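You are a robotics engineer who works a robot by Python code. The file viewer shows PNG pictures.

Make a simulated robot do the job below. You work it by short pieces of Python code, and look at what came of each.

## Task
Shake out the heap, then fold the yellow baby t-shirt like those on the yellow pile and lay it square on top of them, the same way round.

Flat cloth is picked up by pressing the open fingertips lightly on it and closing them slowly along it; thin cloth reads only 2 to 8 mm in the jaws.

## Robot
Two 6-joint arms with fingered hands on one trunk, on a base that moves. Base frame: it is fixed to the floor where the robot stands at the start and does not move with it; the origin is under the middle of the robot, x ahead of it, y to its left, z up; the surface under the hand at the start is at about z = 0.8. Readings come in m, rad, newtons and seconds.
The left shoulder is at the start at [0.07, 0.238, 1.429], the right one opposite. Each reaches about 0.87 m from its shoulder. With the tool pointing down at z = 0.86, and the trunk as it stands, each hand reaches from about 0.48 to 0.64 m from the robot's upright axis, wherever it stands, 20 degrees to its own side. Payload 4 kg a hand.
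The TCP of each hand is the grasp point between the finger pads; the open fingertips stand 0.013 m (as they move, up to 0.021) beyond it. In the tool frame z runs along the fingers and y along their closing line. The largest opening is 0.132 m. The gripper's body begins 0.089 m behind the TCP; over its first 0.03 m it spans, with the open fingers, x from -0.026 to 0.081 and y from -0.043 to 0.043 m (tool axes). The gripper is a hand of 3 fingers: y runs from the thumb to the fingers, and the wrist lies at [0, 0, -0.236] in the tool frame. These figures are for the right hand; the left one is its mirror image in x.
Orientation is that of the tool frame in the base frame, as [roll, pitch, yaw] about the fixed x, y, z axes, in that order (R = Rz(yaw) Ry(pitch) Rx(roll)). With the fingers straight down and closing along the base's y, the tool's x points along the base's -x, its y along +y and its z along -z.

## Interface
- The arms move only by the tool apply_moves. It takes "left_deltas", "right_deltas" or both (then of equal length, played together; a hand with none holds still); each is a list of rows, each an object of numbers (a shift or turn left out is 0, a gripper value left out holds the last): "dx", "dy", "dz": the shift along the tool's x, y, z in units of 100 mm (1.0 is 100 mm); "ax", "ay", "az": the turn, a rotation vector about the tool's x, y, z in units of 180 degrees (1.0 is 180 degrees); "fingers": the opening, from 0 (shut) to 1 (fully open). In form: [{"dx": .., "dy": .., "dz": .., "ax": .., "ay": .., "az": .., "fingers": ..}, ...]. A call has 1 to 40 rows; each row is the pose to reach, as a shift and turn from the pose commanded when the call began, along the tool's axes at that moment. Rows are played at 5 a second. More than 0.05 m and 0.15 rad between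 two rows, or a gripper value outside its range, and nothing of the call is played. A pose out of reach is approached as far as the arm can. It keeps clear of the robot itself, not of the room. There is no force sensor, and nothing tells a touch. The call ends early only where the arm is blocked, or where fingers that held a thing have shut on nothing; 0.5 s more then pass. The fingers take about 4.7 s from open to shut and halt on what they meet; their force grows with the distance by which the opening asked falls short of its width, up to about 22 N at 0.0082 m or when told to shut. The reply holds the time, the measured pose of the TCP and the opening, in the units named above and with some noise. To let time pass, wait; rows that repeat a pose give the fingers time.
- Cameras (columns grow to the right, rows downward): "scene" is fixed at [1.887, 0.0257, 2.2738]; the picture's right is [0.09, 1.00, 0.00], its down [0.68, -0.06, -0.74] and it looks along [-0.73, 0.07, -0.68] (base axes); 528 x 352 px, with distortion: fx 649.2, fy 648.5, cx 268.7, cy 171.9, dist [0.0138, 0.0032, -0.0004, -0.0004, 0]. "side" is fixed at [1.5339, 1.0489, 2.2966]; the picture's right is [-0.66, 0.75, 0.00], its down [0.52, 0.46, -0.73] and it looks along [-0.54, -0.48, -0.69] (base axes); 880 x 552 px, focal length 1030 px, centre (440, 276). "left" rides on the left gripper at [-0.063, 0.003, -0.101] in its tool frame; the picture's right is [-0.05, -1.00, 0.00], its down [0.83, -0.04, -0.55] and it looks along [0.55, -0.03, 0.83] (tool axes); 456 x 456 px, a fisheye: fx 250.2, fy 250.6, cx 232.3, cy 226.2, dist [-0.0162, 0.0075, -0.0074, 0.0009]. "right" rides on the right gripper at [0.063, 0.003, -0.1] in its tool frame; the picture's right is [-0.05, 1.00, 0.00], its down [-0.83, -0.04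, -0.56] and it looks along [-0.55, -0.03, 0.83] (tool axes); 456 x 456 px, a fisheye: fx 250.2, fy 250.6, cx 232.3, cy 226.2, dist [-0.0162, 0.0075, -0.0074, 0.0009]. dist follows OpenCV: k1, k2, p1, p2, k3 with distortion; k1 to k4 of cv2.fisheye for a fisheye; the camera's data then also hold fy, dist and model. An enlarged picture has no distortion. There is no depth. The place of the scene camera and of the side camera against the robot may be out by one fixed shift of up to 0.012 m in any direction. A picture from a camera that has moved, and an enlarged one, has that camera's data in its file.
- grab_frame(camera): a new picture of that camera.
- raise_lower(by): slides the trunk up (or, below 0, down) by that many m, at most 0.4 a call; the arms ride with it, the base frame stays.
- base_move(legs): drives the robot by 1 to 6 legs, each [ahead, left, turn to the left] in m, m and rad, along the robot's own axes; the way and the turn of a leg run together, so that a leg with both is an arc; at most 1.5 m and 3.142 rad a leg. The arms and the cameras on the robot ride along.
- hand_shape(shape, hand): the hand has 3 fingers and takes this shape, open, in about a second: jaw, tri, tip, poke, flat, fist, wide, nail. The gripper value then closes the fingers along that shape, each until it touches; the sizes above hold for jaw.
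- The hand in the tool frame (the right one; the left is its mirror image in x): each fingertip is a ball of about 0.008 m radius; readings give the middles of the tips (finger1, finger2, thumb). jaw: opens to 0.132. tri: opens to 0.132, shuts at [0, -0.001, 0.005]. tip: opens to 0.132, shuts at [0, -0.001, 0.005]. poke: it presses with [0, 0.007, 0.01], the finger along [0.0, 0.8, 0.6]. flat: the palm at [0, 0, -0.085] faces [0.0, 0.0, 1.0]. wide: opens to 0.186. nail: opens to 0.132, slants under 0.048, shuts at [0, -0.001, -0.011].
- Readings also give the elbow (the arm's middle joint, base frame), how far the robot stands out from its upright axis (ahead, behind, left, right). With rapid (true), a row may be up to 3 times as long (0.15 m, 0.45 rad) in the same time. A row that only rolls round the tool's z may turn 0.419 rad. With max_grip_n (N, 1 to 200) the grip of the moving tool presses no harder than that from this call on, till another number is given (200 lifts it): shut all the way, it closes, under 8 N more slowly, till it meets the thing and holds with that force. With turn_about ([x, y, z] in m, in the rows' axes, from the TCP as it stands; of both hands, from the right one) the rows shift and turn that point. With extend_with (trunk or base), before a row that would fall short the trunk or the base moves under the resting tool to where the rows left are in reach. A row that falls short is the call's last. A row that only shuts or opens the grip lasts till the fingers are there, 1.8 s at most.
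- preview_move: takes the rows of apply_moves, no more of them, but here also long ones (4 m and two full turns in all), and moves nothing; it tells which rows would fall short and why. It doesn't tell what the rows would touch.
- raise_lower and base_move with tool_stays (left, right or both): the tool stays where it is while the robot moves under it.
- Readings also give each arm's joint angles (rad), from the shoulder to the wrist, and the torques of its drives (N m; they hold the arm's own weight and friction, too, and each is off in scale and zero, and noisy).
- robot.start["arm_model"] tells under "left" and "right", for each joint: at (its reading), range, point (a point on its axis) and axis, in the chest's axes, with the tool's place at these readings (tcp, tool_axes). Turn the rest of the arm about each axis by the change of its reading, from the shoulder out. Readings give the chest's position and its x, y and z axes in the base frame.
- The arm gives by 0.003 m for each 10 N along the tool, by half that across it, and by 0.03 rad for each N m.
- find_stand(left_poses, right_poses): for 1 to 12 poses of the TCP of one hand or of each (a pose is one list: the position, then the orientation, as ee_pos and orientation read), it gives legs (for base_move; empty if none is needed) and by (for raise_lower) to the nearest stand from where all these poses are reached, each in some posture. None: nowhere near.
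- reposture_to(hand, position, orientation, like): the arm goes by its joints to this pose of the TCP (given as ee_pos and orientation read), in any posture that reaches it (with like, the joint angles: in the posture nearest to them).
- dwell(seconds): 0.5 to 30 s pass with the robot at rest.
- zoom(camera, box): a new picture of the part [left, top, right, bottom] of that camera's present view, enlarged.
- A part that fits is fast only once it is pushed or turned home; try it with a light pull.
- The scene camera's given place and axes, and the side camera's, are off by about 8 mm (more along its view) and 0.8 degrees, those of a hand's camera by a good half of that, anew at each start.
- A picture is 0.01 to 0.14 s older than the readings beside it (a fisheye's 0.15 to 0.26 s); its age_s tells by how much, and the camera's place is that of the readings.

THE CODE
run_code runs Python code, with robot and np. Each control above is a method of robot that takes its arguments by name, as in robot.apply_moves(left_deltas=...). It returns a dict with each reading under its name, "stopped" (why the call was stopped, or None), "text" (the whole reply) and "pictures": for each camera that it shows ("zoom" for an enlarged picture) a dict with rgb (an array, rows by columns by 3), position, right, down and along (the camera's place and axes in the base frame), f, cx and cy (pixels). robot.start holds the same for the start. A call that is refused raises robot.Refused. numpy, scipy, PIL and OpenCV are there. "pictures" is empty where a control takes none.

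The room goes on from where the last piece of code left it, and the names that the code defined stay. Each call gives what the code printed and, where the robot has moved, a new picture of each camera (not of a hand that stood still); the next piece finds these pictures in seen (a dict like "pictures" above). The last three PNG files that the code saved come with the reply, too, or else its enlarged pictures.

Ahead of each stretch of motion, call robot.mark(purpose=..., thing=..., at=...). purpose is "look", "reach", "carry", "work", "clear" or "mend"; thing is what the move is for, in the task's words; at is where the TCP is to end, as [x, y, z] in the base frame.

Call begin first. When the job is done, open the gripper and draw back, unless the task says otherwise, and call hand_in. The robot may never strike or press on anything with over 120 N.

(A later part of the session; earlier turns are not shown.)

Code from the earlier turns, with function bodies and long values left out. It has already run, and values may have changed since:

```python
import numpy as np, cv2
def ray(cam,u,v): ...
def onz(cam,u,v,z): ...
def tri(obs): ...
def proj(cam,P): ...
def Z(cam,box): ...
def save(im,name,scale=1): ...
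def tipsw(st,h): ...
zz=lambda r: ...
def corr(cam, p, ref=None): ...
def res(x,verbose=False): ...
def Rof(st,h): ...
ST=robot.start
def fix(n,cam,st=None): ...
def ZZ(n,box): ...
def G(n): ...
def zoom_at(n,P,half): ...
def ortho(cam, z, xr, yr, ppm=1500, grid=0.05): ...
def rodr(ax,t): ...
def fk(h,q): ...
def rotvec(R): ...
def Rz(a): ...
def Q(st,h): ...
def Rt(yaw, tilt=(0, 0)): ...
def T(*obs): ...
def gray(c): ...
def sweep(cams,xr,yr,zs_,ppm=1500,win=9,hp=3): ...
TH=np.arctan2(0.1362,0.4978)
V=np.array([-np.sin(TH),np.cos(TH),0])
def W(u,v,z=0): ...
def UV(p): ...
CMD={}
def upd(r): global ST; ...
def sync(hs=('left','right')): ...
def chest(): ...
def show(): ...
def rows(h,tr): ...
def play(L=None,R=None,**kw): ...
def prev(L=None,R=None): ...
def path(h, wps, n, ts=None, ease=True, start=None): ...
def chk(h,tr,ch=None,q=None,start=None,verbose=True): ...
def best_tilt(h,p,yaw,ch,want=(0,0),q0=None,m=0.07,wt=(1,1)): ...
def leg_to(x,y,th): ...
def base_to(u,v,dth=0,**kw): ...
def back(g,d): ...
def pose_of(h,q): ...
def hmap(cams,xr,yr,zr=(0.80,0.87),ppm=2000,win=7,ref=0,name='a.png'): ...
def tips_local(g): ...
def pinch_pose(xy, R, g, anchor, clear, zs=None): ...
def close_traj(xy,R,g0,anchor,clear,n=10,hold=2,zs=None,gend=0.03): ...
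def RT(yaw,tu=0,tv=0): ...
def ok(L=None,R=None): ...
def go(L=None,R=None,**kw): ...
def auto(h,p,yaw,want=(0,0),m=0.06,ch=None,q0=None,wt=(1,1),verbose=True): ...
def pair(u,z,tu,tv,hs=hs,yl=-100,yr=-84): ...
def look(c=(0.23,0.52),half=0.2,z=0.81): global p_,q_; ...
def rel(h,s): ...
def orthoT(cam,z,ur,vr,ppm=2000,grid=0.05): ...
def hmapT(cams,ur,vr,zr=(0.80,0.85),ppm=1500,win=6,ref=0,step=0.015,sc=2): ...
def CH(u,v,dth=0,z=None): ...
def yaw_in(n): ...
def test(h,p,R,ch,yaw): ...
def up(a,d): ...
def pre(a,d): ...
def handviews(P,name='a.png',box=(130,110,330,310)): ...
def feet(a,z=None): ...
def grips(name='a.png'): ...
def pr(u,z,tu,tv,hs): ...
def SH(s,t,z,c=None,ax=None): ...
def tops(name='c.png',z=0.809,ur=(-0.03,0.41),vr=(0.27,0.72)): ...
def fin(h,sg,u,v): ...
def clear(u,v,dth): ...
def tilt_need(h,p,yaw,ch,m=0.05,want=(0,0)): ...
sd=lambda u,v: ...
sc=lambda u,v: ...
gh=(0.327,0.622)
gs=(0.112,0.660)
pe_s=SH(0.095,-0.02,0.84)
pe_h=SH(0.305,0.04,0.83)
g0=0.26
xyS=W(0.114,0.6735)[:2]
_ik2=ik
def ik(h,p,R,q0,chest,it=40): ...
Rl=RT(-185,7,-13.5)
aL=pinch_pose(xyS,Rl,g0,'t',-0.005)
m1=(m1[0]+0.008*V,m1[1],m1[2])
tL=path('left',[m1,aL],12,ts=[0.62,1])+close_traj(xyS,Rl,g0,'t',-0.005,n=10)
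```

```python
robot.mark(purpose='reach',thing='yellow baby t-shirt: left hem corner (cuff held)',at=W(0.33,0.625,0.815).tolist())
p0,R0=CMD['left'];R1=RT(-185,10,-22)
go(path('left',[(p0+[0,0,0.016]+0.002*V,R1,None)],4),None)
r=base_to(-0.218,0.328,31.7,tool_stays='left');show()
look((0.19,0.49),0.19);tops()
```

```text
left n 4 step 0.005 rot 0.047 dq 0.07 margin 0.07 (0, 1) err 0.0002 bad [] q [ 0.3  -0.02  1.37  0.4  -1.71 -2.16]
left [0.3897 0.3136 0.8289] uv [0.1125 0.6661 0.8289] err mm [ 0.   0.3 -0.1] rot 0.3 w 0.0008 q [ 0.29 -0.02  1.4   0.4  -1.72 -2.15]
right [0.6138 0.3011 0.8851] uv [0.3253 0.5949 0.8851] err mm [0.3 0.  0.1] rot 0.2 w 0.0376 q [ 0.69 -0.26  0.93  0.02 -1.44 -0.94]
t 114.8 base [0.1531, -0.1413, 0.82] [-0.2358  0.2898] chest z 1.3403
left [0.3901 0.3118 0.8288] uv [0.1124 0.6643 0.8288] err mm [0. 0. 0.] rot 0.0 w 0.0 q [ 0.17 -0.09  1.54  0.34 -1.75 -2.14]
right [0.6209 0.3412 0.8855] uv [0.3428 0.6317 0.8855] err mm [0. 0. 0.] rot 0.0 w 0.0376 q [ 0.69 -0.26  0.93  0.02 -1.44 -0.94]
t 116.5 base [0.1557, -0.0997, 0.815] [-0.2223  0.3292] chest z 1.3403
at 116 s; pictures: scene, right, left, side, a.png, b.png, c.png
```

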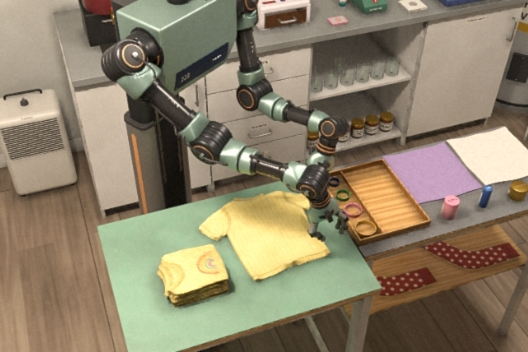

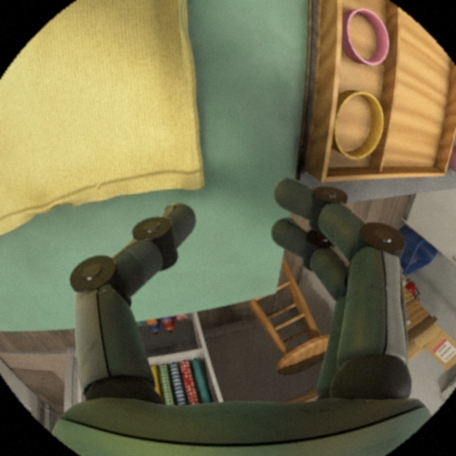

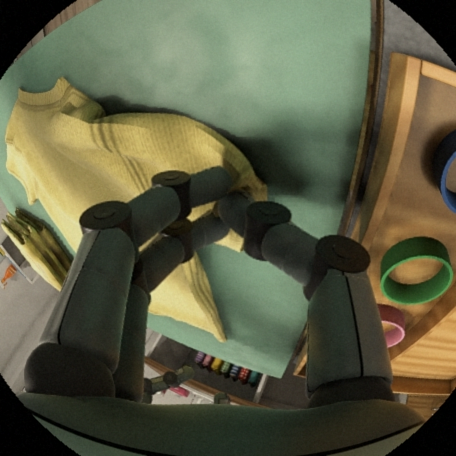

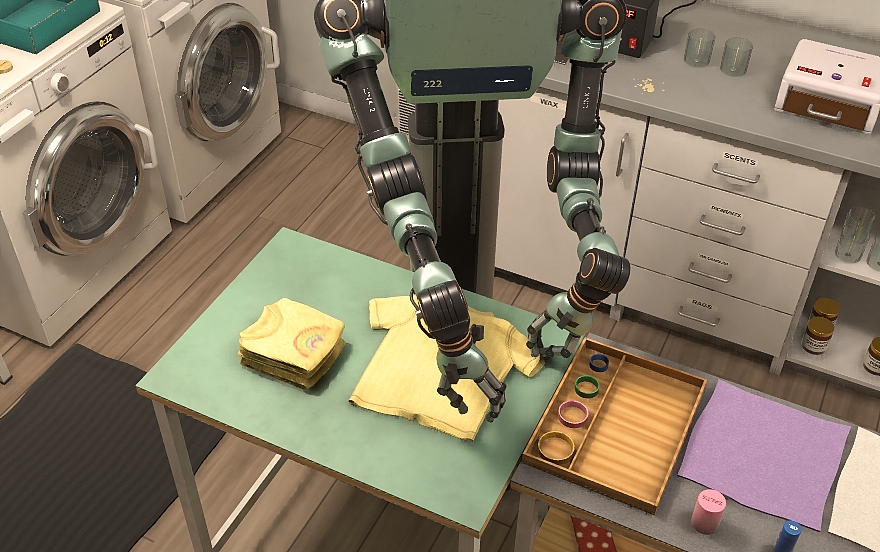

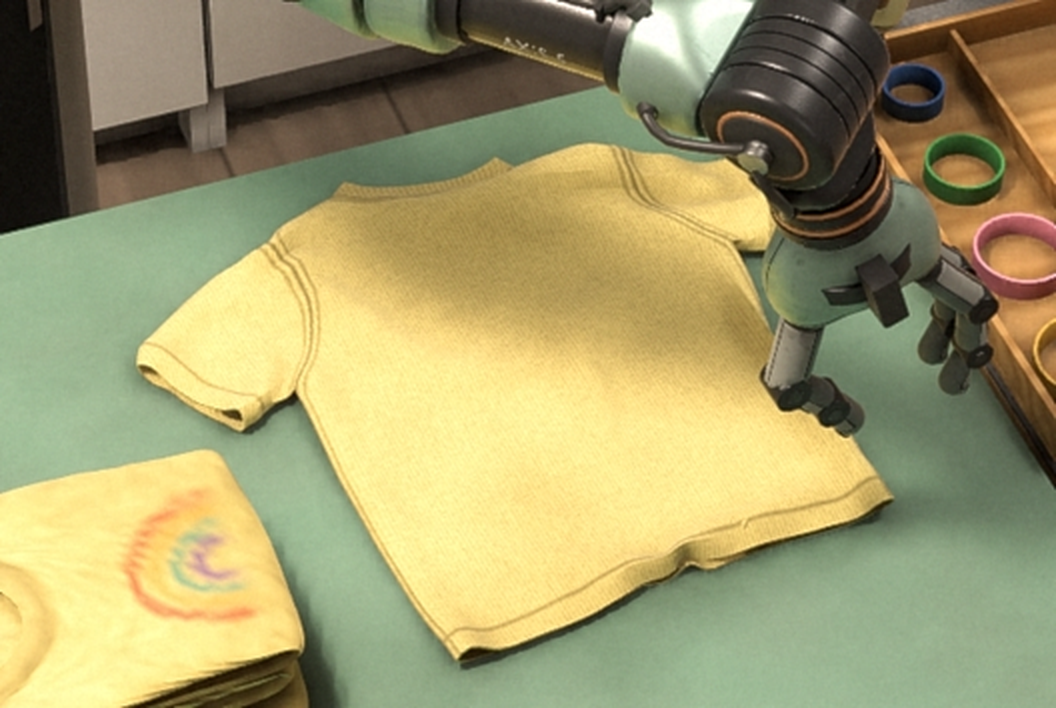

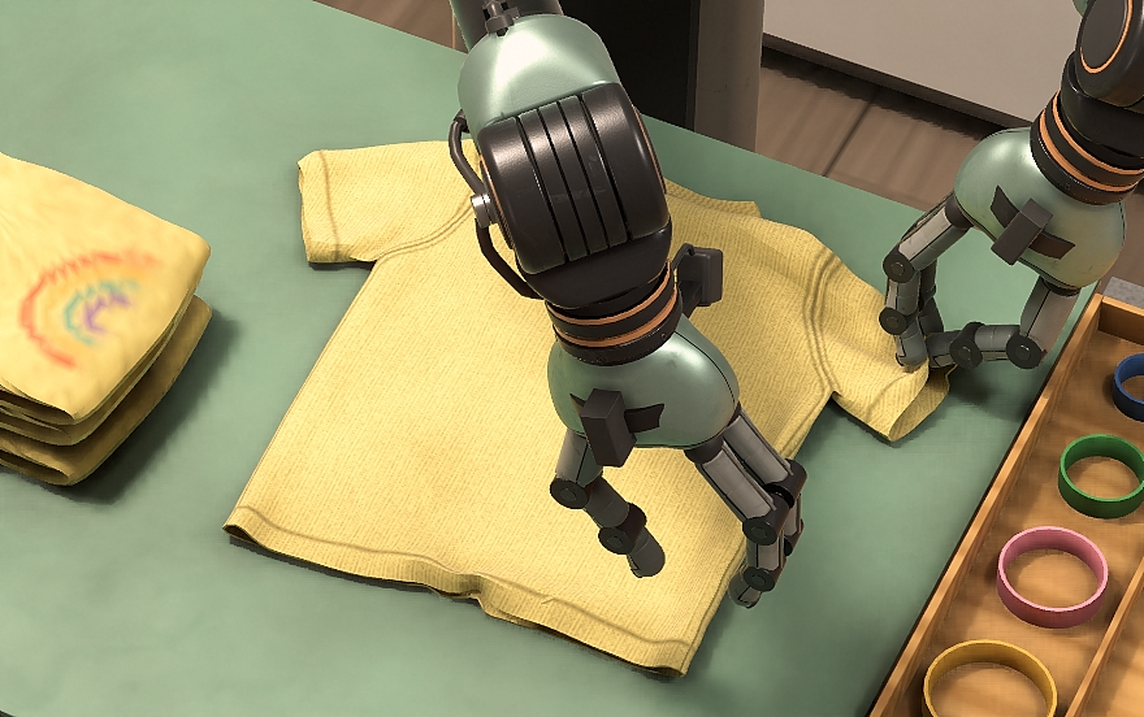

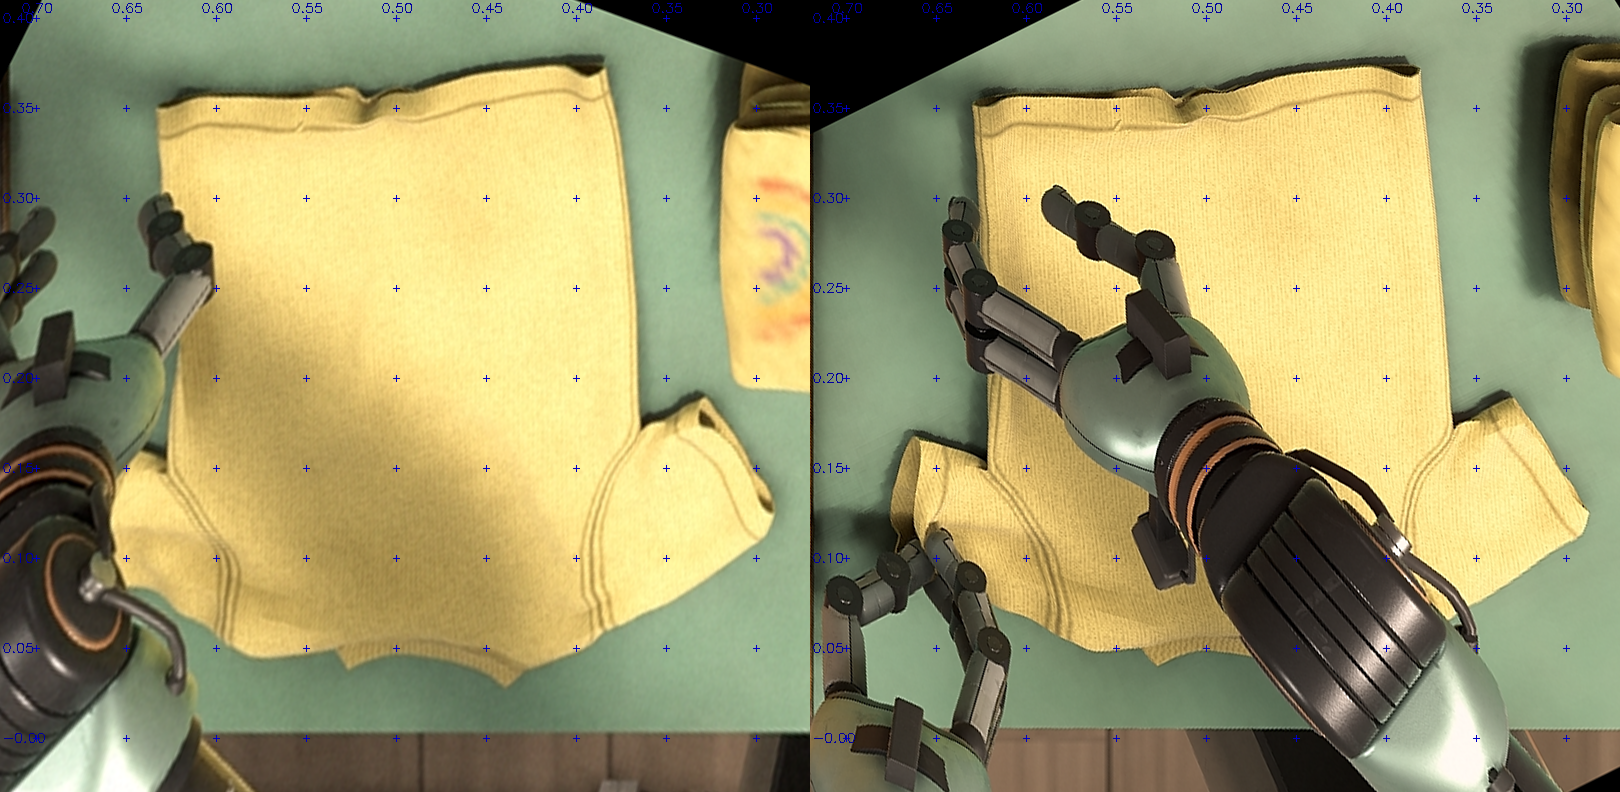

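```python
print(ST['left_fingertips'])
l2=ZZ('left',[180,140,300,270]);s5=zoom_at('side',W(0.115,0.66,0.82),0.04)
save(l2['rgb'],'a.png',2);save(s5['rgb'],'b.png',1.3)
```

```text
[[-0.0122, 0.0071, 0.0033], [0.0128, 0.0063, 0.005], [-0.0003, -0.004, 0.002]]
at 116 s; pictures: a.png, b.png
```

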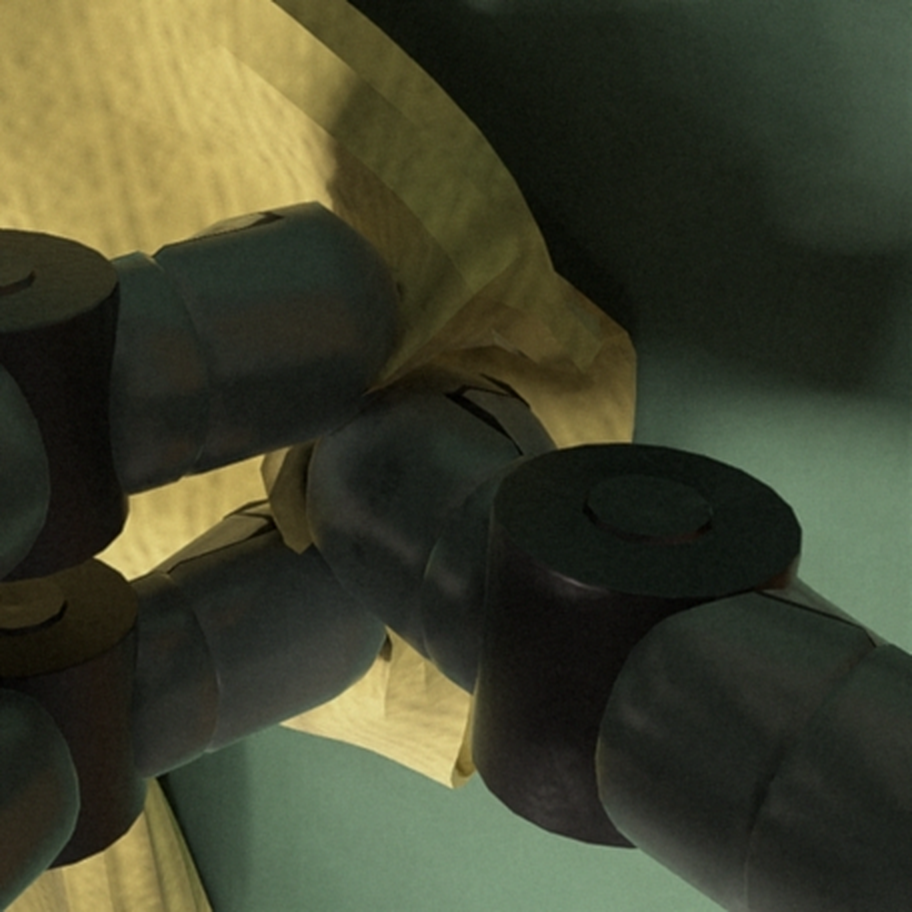

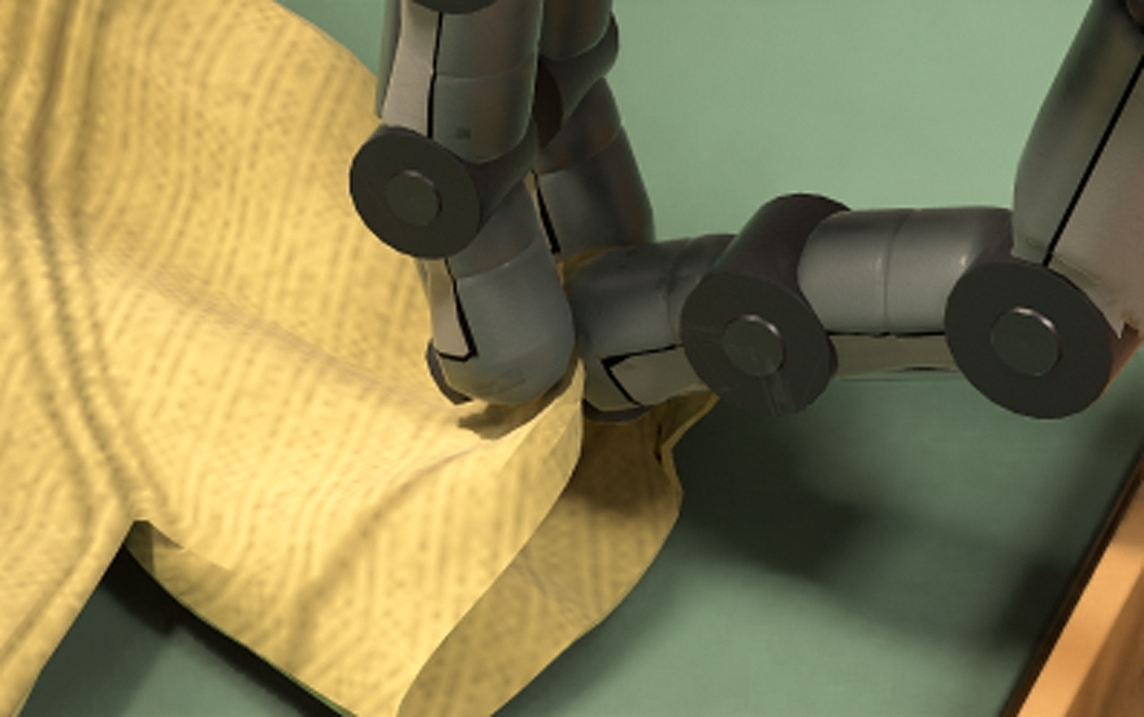

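```python
xyH=W(0.329,0.6365)[:2];g0=0.22
Rh=auto('right',W(0.33,0.625,0.814),4,(0,0),0.04)
aR=pinch_pose(xyH,Rh,g0,'f',-0.005)
go(None,path('right',[up(aR,0.025)],8))
handviews({'right':feet(aR,0.808)});print(aR[0]+tips_local(g0)@Rh.T)
```

```text
right [0.33  0.625 0.814] yaw 4 tilt uv [3. 6.] [ 0.9  -0.3   0.33 -0.16 -1.15 -0.8 ] 0.0002 0.04
right n 8 step 0.008 rot 0.033 dq 0.05 margin -0.00 (7, 1) err 0.0001 bad [5, 6, 7] q [ 0.75 -0.31  0.67 -0.19 -1.35 -0.86]
left [0.3902 0.3128 0.8285] uv [0.1128 0.6652 0.8285] err mm [ 0.1  1.  -0.3] rot 0.0 w 0.0 q [ 0.17 -0.09  1.54  0.34 -1.75 -2.14]
right [0.6141 0.322  0.8375] uv [0.3311 0.615  0.8375] err mm [ 0.4  1.5 -0.4] rot 0.2 w 0.0288 q [ 0.73 -0.31  0.72 -0.2  -1.37 -0.86]
t 118.6 base [0.1557, -0.0996, 0.815] [-0.2223  0.3293] chest z 1.3403
[[0.595  0.3382 0.8094]
 [0.6177 0.3461 0.8106]
 [0.6216 0.2988 0.8065]]
at 119 s; pictures: scene, right, side, a.png
```

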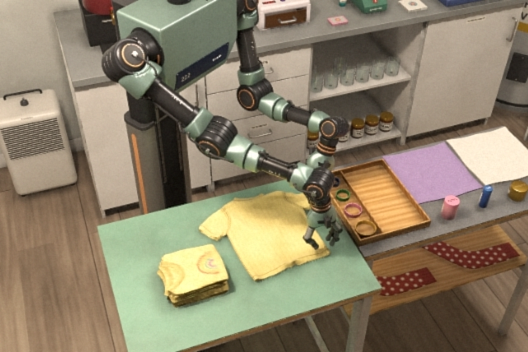

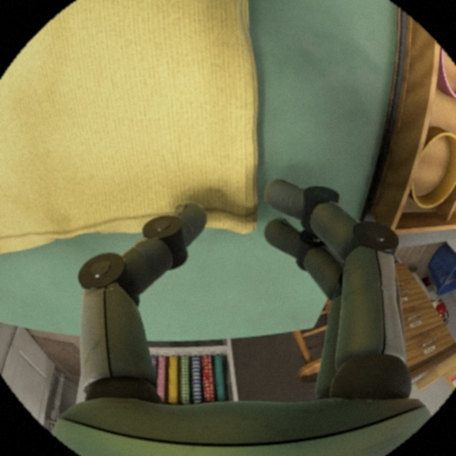

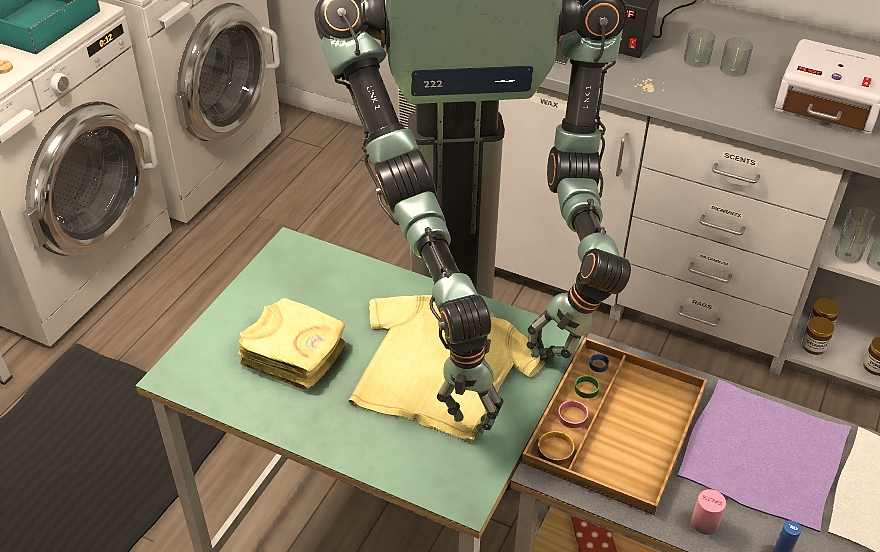

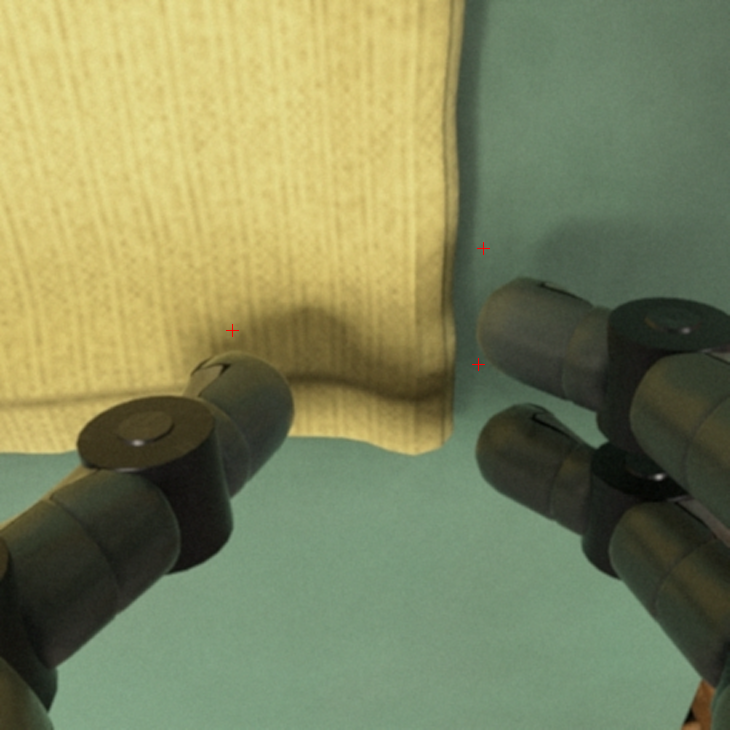

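```python
sync(['right'])
xyH=W(0.334,0.600)[:2];g0=0.2
aR=pinch_pose(xyH,Rh,g0,'t',-0.005)
go(None,path('right',[aR],5)+close_traj(xyH,Rh,g0,'t',-0.005,n=9));print(ST['right_fingertips'],tipsw(ST,'right')[:,2]);grips()
s5=zoom_at('side',W(0.33,0.61,0.82),0.045);save(s5['rgb'],'b.png')
```

```text
right n 16 step 0.007 rot 0.001 dq 0.09 margin 0.00 (0, 1) err 0.0002 bad [] q [ 0.8  -0.29  0.5  -0.17 -1.23 -0.84]
left [0.39   0.3127 0.8286] uv [0.1125 0.6652 0.8286] err mm [-0.1  0.9 -0.2] rot 0.0 w 0.0 q [ 0.17 -0.09  1.54  0.34 -1.75 -2.14]
right [0.6167 0.3183 0.8133] uv [0.3327 0.6108 0.8133] err mm [-0.4  0.2  1.6] rot 0.4 w 0.0052 q [ 0.77 -0.29  0.58 -0.17 -1.27 -0.86]
t 121.9 base [0.1557, -0.0996, 0.815] [-0.2223  0.3293] chest z 1.3403
[[0.0118, 0.0069, 0.0026], [-0.0119, 0.0065, 0.0037], [0.0009, -0.0067, 0.0014]] [0.8108 0.8108 0.8112]
at 122 s; pictures: scene, right, side, a.png, b.png
```

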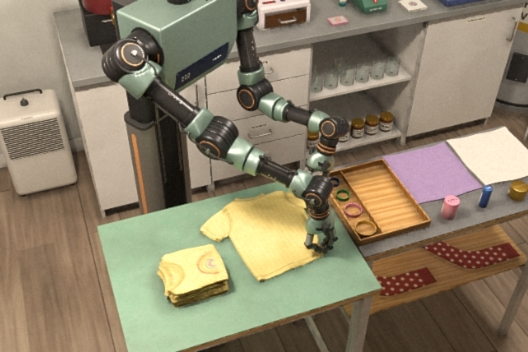

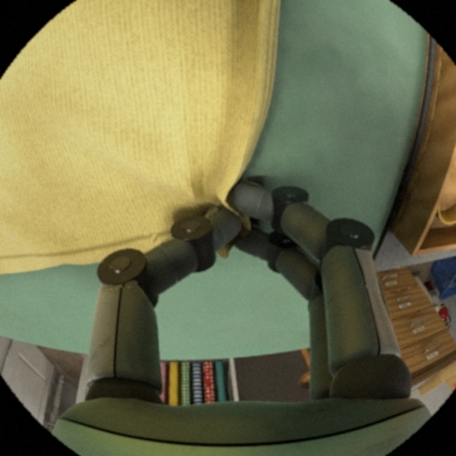

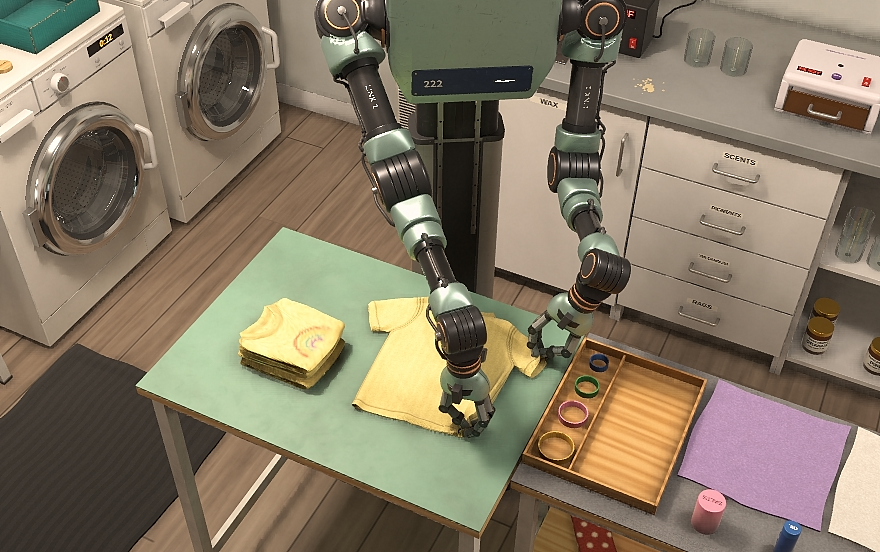

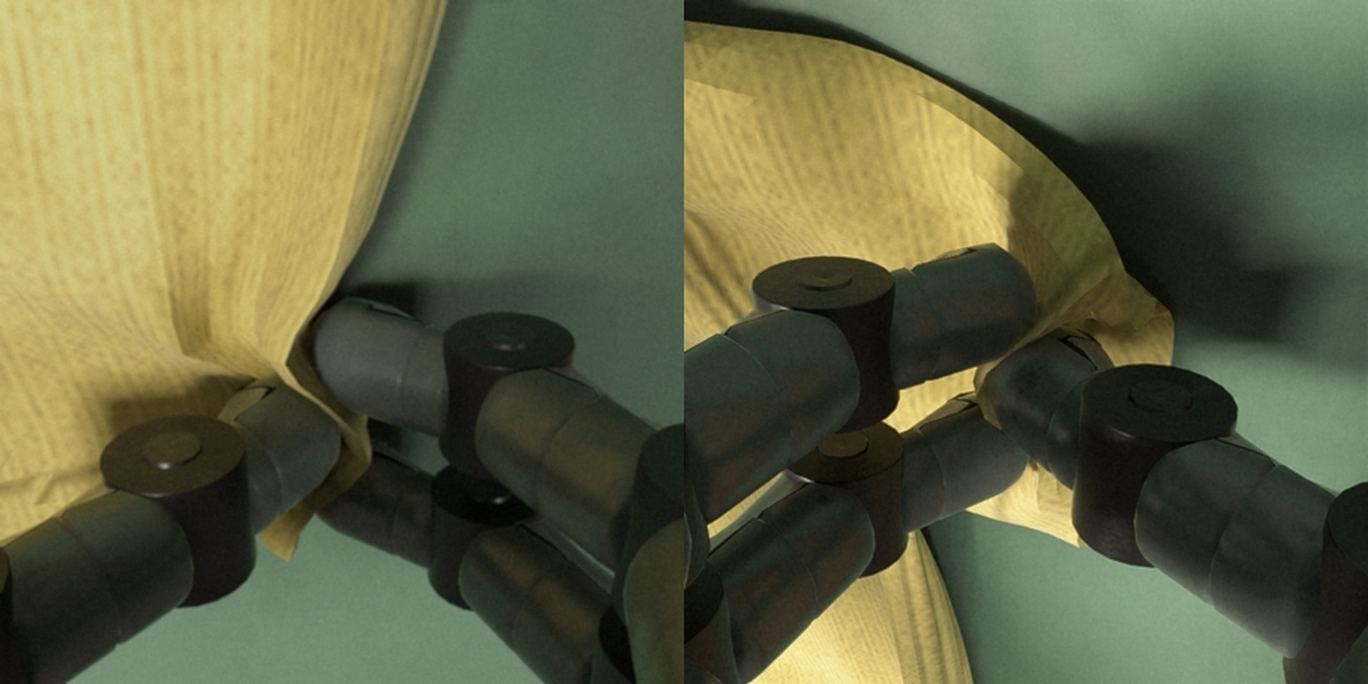

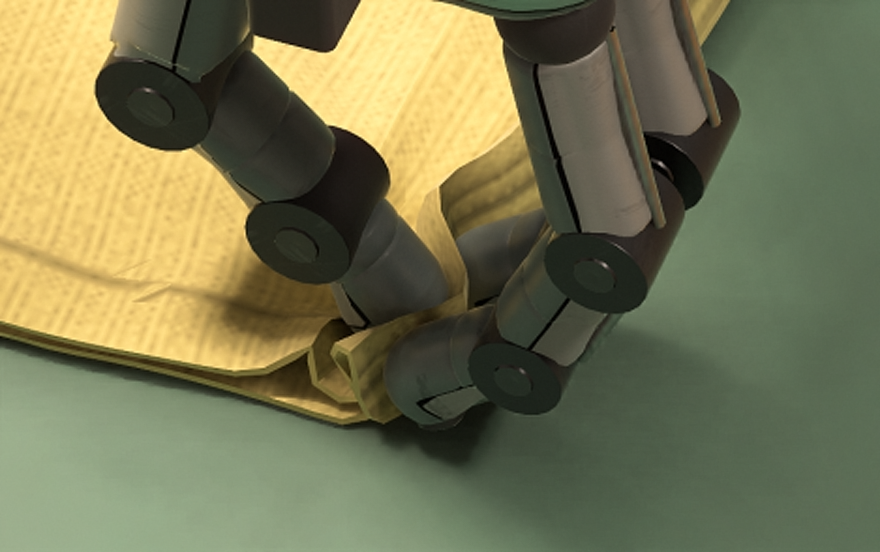

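```python
look((0.19,0.49),0.19);tops()
```

```text
at 122 s; pictures: a.png, b.png, c.png
```

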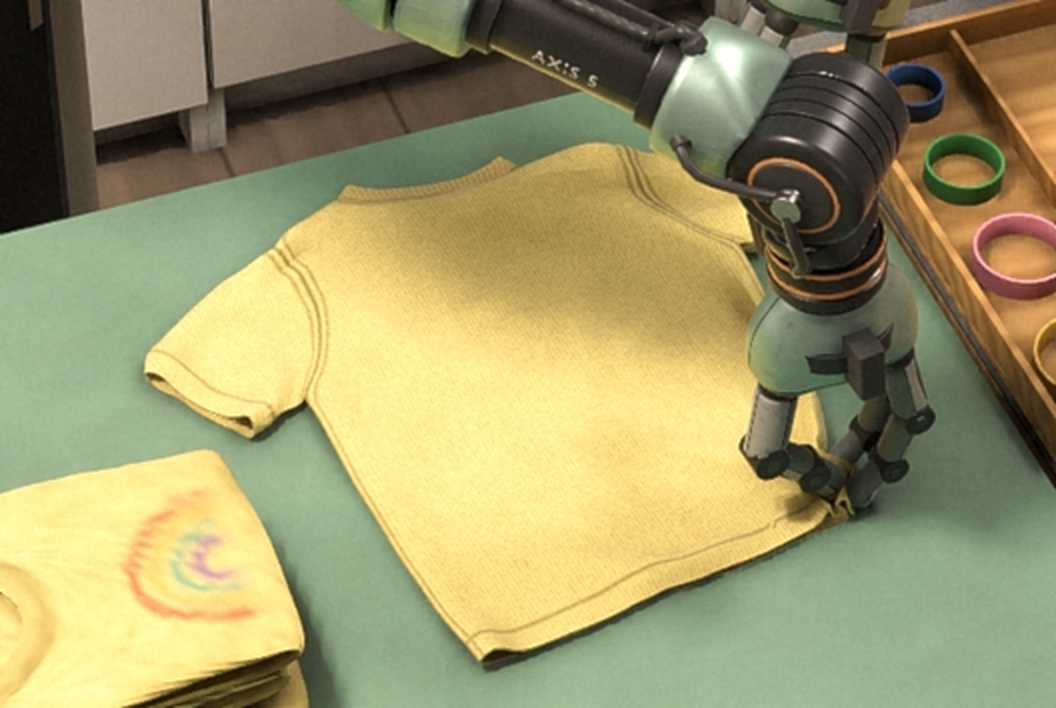

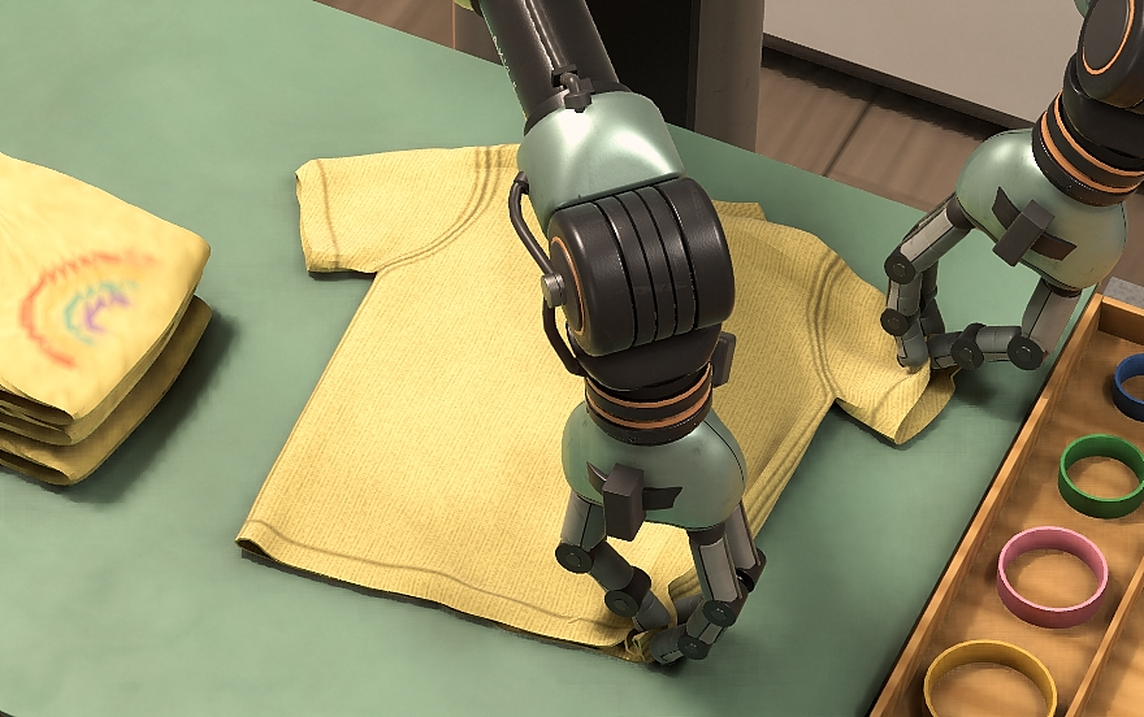

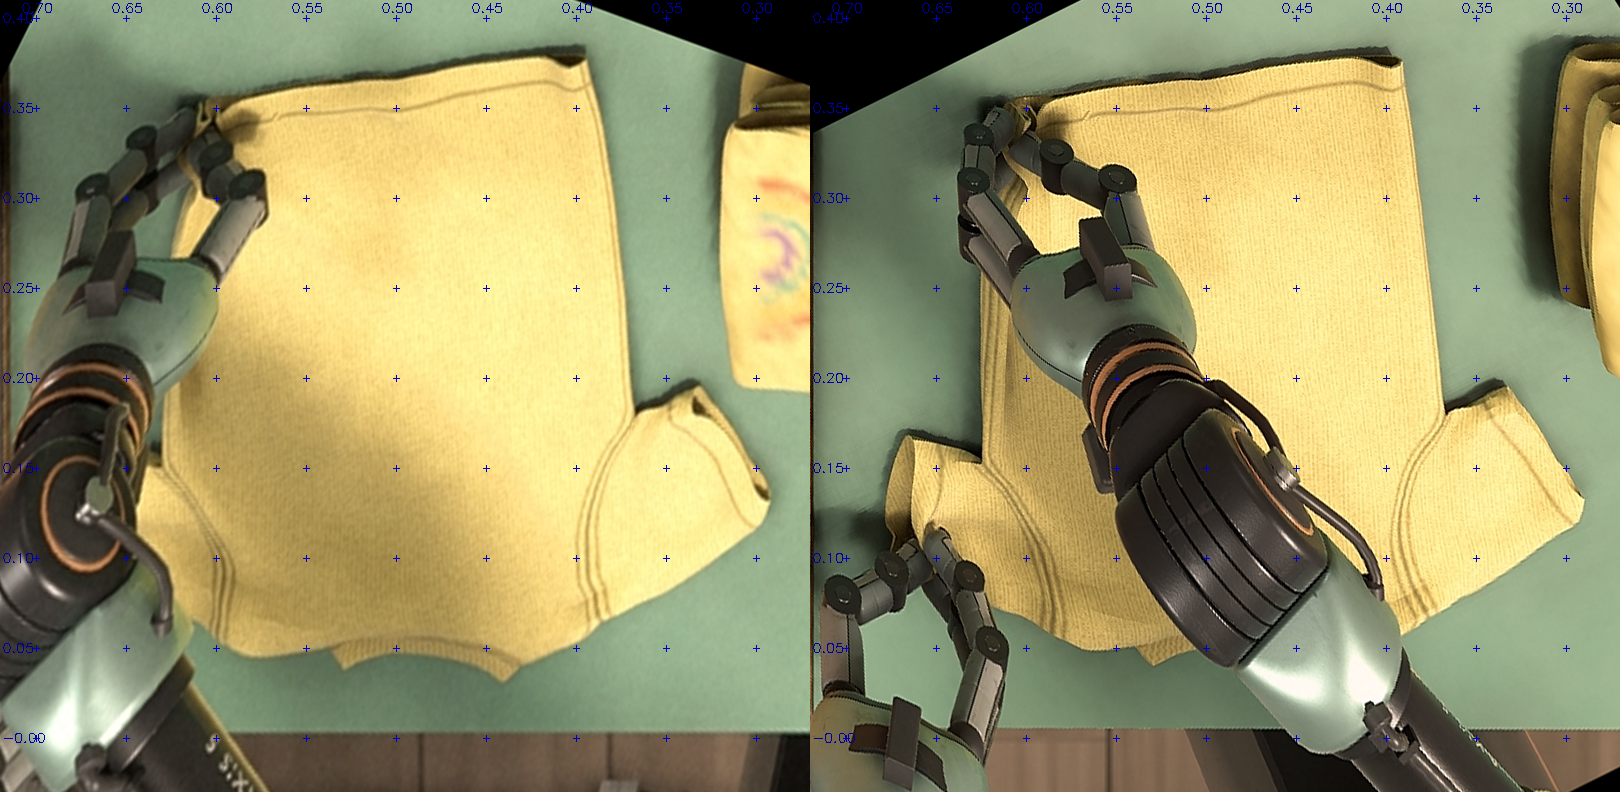

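```python
C0=(0.035,0.4845);AX=6.0
def STc(p):
    uv=UV(p);d=uv[:2]-C0;a=np.radians(AX);return np.array([d@[np.cos(a),np.sin(a)],d@[-np.sin(a),np.cos(a)],uv[2]])
print(STc(ST['left_ee_pos']),STc(ST['right_ee_pos']))
ch0=chest();hd0=np.degrees(ch0[3]-TH);b0=UV(ch0[:2])[:2];bb=UV(ST['robot x, y, heading'][:2])[:2];print(hd0,b0,bb)
s1=SH(0.096,0.135,0.885);h1=SH(0.309,0.07,0.845)
rel=Rz(-np.radians(hd0))[:2,:2]@(UV(s1)[:2]-bb);print(rel)
for tt in(0.02,0.005):
  for hd in(31,28):
    s2=SH(0.096,tt,0.885);b1=UV(s2)[:2]-Rz(np.radians(hd))[:2,:2]@rel;ch1=CH(*b1,hd)
    print(tt,hd,np.round(b1,3),'clr %.3f'%clear(*b1,hd),'R apex',tilt_need('right',h1,6,ch1)[:2],'R end',tilt_need('right',SH(0.309,0.042,0.83),6,ch1)[:2],'L end',tilt_need('left',SH(0.096,-0.025,0.842),-168,ch1,wt if False else 0.04,(10,-30))[:2])
print('L apex',tilt_need('left',s1,-178,ch0,0.05,(10,-25)))
```

```text
[0.096  0.1716 0.8286] [0.3092 0.0945 0.8133]
31.39420451889568 [-0.2211  0.3328] [-0.2223  0.3293]
[0.4451 0.0792]
0.02 31 [-0.212  0.217] clr 0.049 R apex (array([-0., 26.]), np.float64(0.05)) R end (array([ 1., 19.]), np.float64(0.05)) L end (array([ 14., -38.]), np.float64(0.04))
0.02 28 [-0.227  0.236] clr 0.067 R apex (array([ 1., 30.]), np.float64(0.05)) R end (array([ 2., 22.]), np.float64(0.05)) L end (array([ 13., -39.]), np.float64(0.04))
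0.005 31 [-0.211  0.202] clr 0.035 R apex (array([ 0., 31.]), np.float64(0.05)) R end (array([ 1., 24.]), np.float64(0.05)) L end (array([ 12., -34.]), np.float64(0.04))
0.005 28 [-0.226  0.221] clr 0.053 R apex (array([ 2., 36.]), np.float64(0.05)) R end (array([ 2., 27.]), np.float64(0.05)) L end (array([ 12., -34.]), np.float64(0.04))
L apex (array([ 12., -29.]), np.float64(0.05), np.float64(0.0001))
at 122 s; pictures: none, as the robot has not moved
```

```python
robot.mark(purpose='work',thing='yellow baby t-shirt: fold the left side and sleeve onto the back',at=SH(0.096,-0.025,0.842).tolist())
sync()
tL=path('left',[(SH(0.096,0.16,0.858),RT(-182,11,-27),None),(s1,RT(-176,12,-31),None)],10)
tR=path('right',[(SH(0.309,0.091,0.833),RT(5,2,17),None),(h1,RT(6,0,32),None)],10)
go(tL,tR);look((0.19,0.51),0.17,0.82)
```

```text
left n 10 step 0.009 rot 0.033 dq 0.04 margin 0.07 (9, 1) err 0.0002 bad [] q [ 0.18 -0.1   1.64  0.5  -1.88 -1.88]
right n 10 step 0.006 rot 0.067 dq 0.09 margin 0.01 (4, 1) err 0.0001 bad [] q [ 0.43 -0.13  1.17  0.36 -1.3  -1.14]
left [0.4043 0.2781 0.8851] uv [0.1172 0.628  0.8851] err mm [ 1.  -0.5  0.1] rot 0.3 w 0.0 q [ 0.17 -0.1   1.66  0.5  -1.89 -1.88]
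right [0.6257 0.2942 0.8445] uv [0.335  0.5851 0.8445] err mm [ 0.3 -1.2 -0.5] rot 0.1 w 0.0048 q [ 0.41 -0.12  1.2   0.36 -1.31 -1.14]
t 124.4 base [0.1557, -0.0996, 0.815] [-0.2223  0.3293] chest z 1.3403
at 124 s; pictures: scene, right, left, side, a.png, b.png
```

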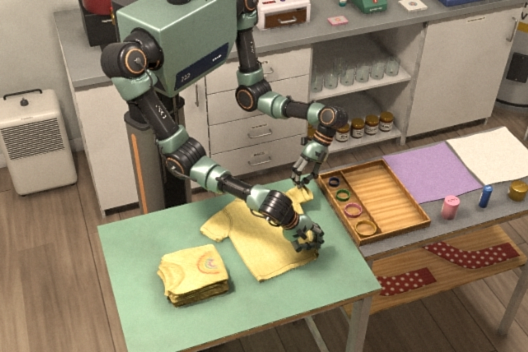

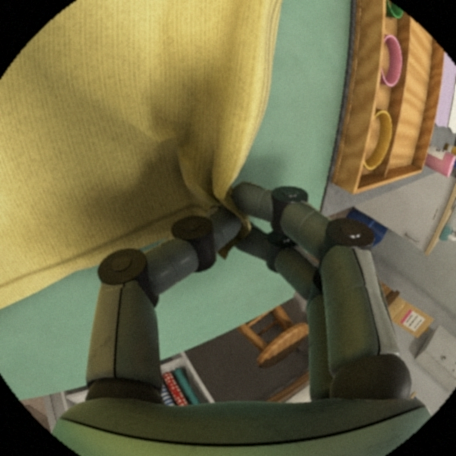

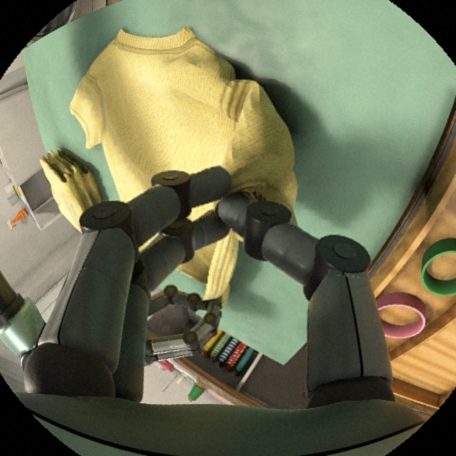

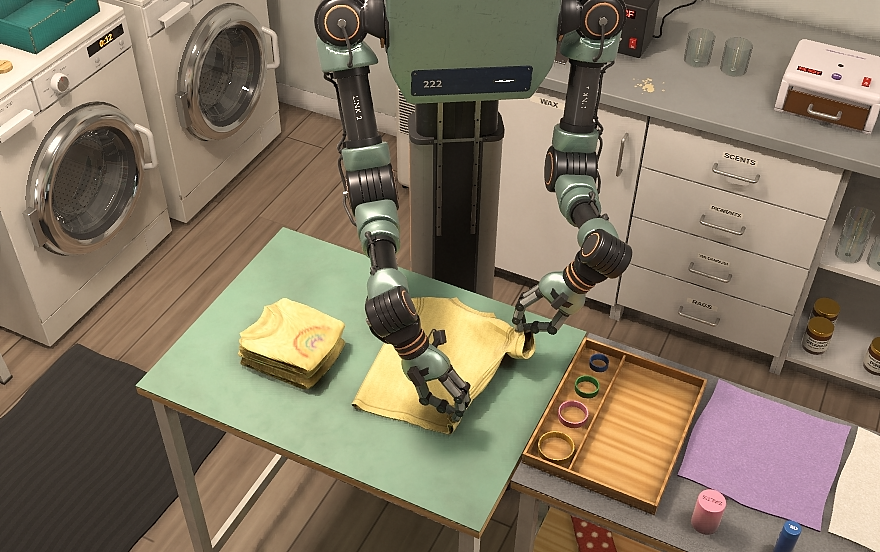

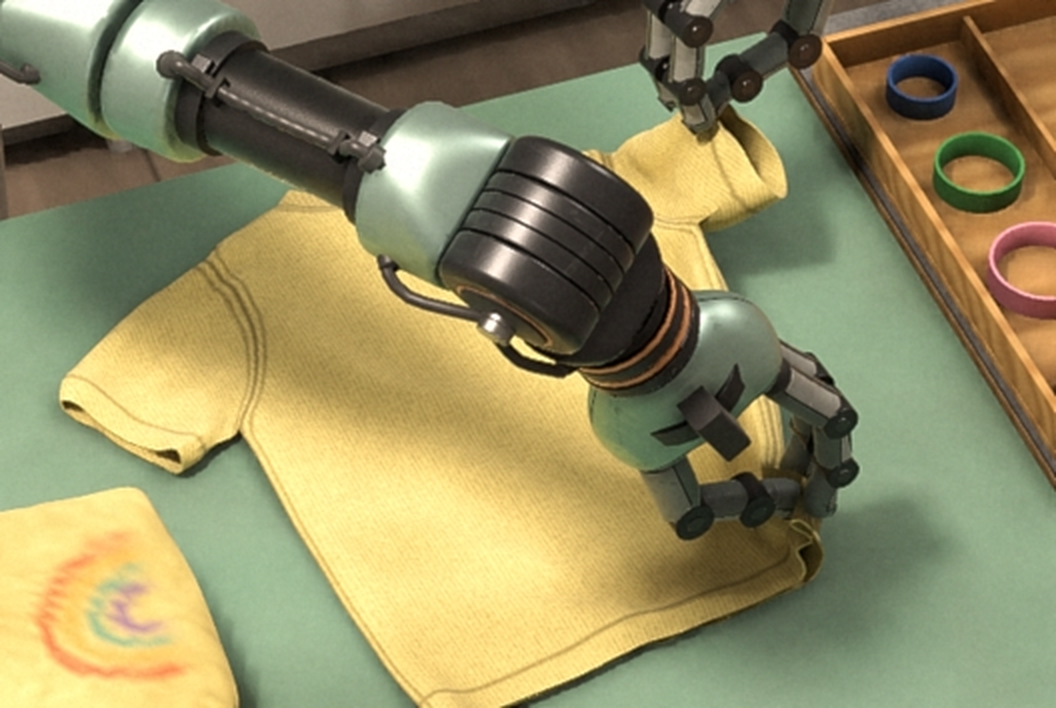

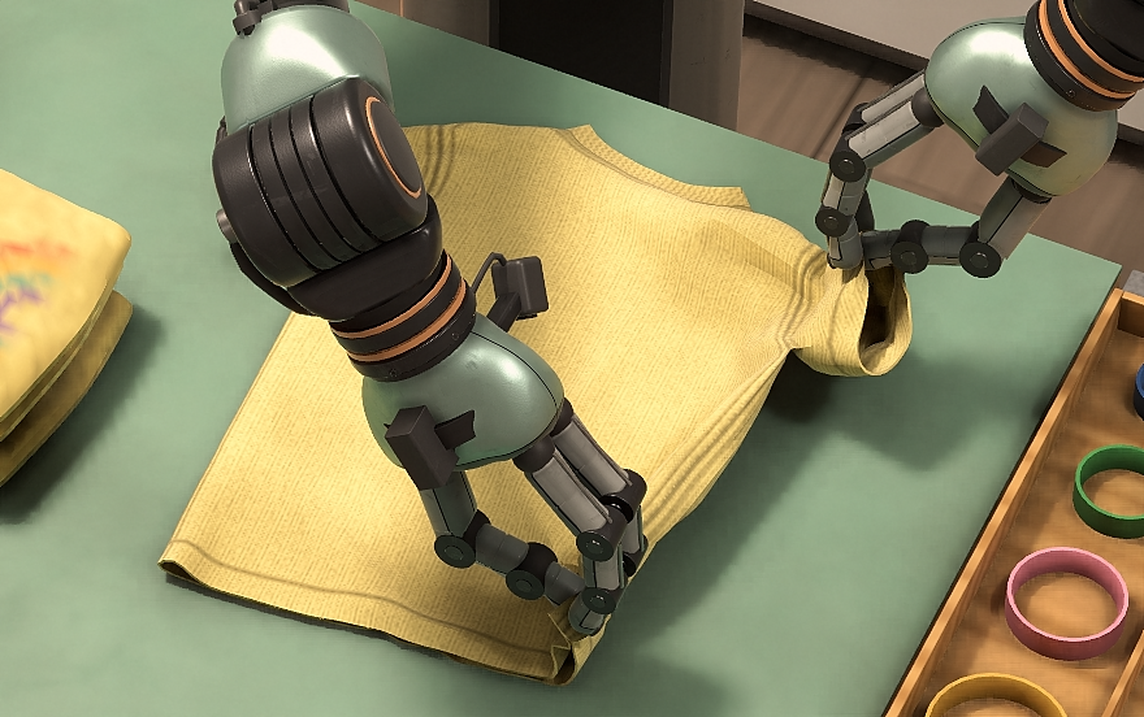

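```python
s1=SH(0.096,0.12,0.899);R1=auto('left',s1,-172,(12,-33),0.05)
if go(path('left',[(s1,R1,None)],4),None):
    bb=UV(ST['robot x, y, heading'][:2])[:2];hd0=np.degrees(ST['robot x, y, heading'][2]-TH)
    rel=Rz(-np.radians(hd0))[:2,:2]@(UV(ST['left_ee_pos'])[:2]-bb)
    s2=SH(0.096,0.003,0.899);b1=UV(s2)[:2]-Rz(np.radians(29))[:2,:2]@rel;print(b1,clear(*b1,29),test('right',*CMD['right'],CH(*b1,29),-20))
    r=base_to(*b1,29,tool_stays='right');print(r['text'][:200]);show()
print(STc(ST['left_ee_pos']),STc(ST['right_ee_pos']));look((0.19,0.51),0.17,0.82)
```

```text
left [0.118 0.614 0.899] yaw -172 tilt uv [ 13. -34.] [ 0.17 -0.11  1.68  0.54 -1.91 -1.78] 0.0 0.05
left n 4 step 0.006 rot 0.026 dq 0.03 margin 0.05 (3, 1) err 0.0001 bad [] q [ 0.17 -0.11  1.68  0.54 -1.91 -1.79]
left [0.4088 0.264  0.8994] uv [0.1178 0.6132 0.8994] err mm [ 0.1 -0.6  0.4] rot 0.1 w 0.0 q [ 0.16 -0.13  1.7   0.52 -1.92 -1.79]
right [0.6251 0.294  0.8442] uv [0.3344 0.5851 0.8442] err mm [-0.3 -1.4 -0.8] rot 0.1 w 0.0048 q [ 0.41 -0.12  1.2   0.36 -1.31 -1.14]
t 125.6 base [0.1557, -0.0996, 0.815] [-0.2223  0.3293] chest z 1.3403
[-0.2215  0.2281] 0.059281098586134874 (array([ 0.84, -0.28,  0.43,  0.29, -0.95, -1.12]), np.float64(0.0), np.float64(0.05))
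t: 128.5
left_ee_pos: [0.4517, 0.1563, 0.899]
left_orientation: [2.529, -0.126, 0.403]
left_width: 0.0
left_shape: jaw
left_fingertips: [[-0.0122, 0.0071, 0.0033], [0.0128, 0.0063, 0.005], [-0.0003, -
left [0.4517 0.1563 0.899 ] uv [0.1308 0.498  0.899 ] err mm [0. 0. 0.] rot 0.0 w 0.0 q [ 0.16 -0.13  1.7   0.52 -1.92 -1.79]
right [0.6257 0.2952 0.8429] uv [0.3353 0.5861 0.8429] err mm [0. 0. 0.] rot 0.0 w 0.0048 q [ 0.76 -0.28  0.57  0.26 -1.01 -1.11]
t 128.5 base [0.184, -0.1977, 0.777] [-0.2209  0.2272] chest z 1.3403
[0.0967 0.0035 0.899 ] [0.3092 0.0697 0.8429]
at 129 s; pictures: scene, left, side, a.png, b.png
```

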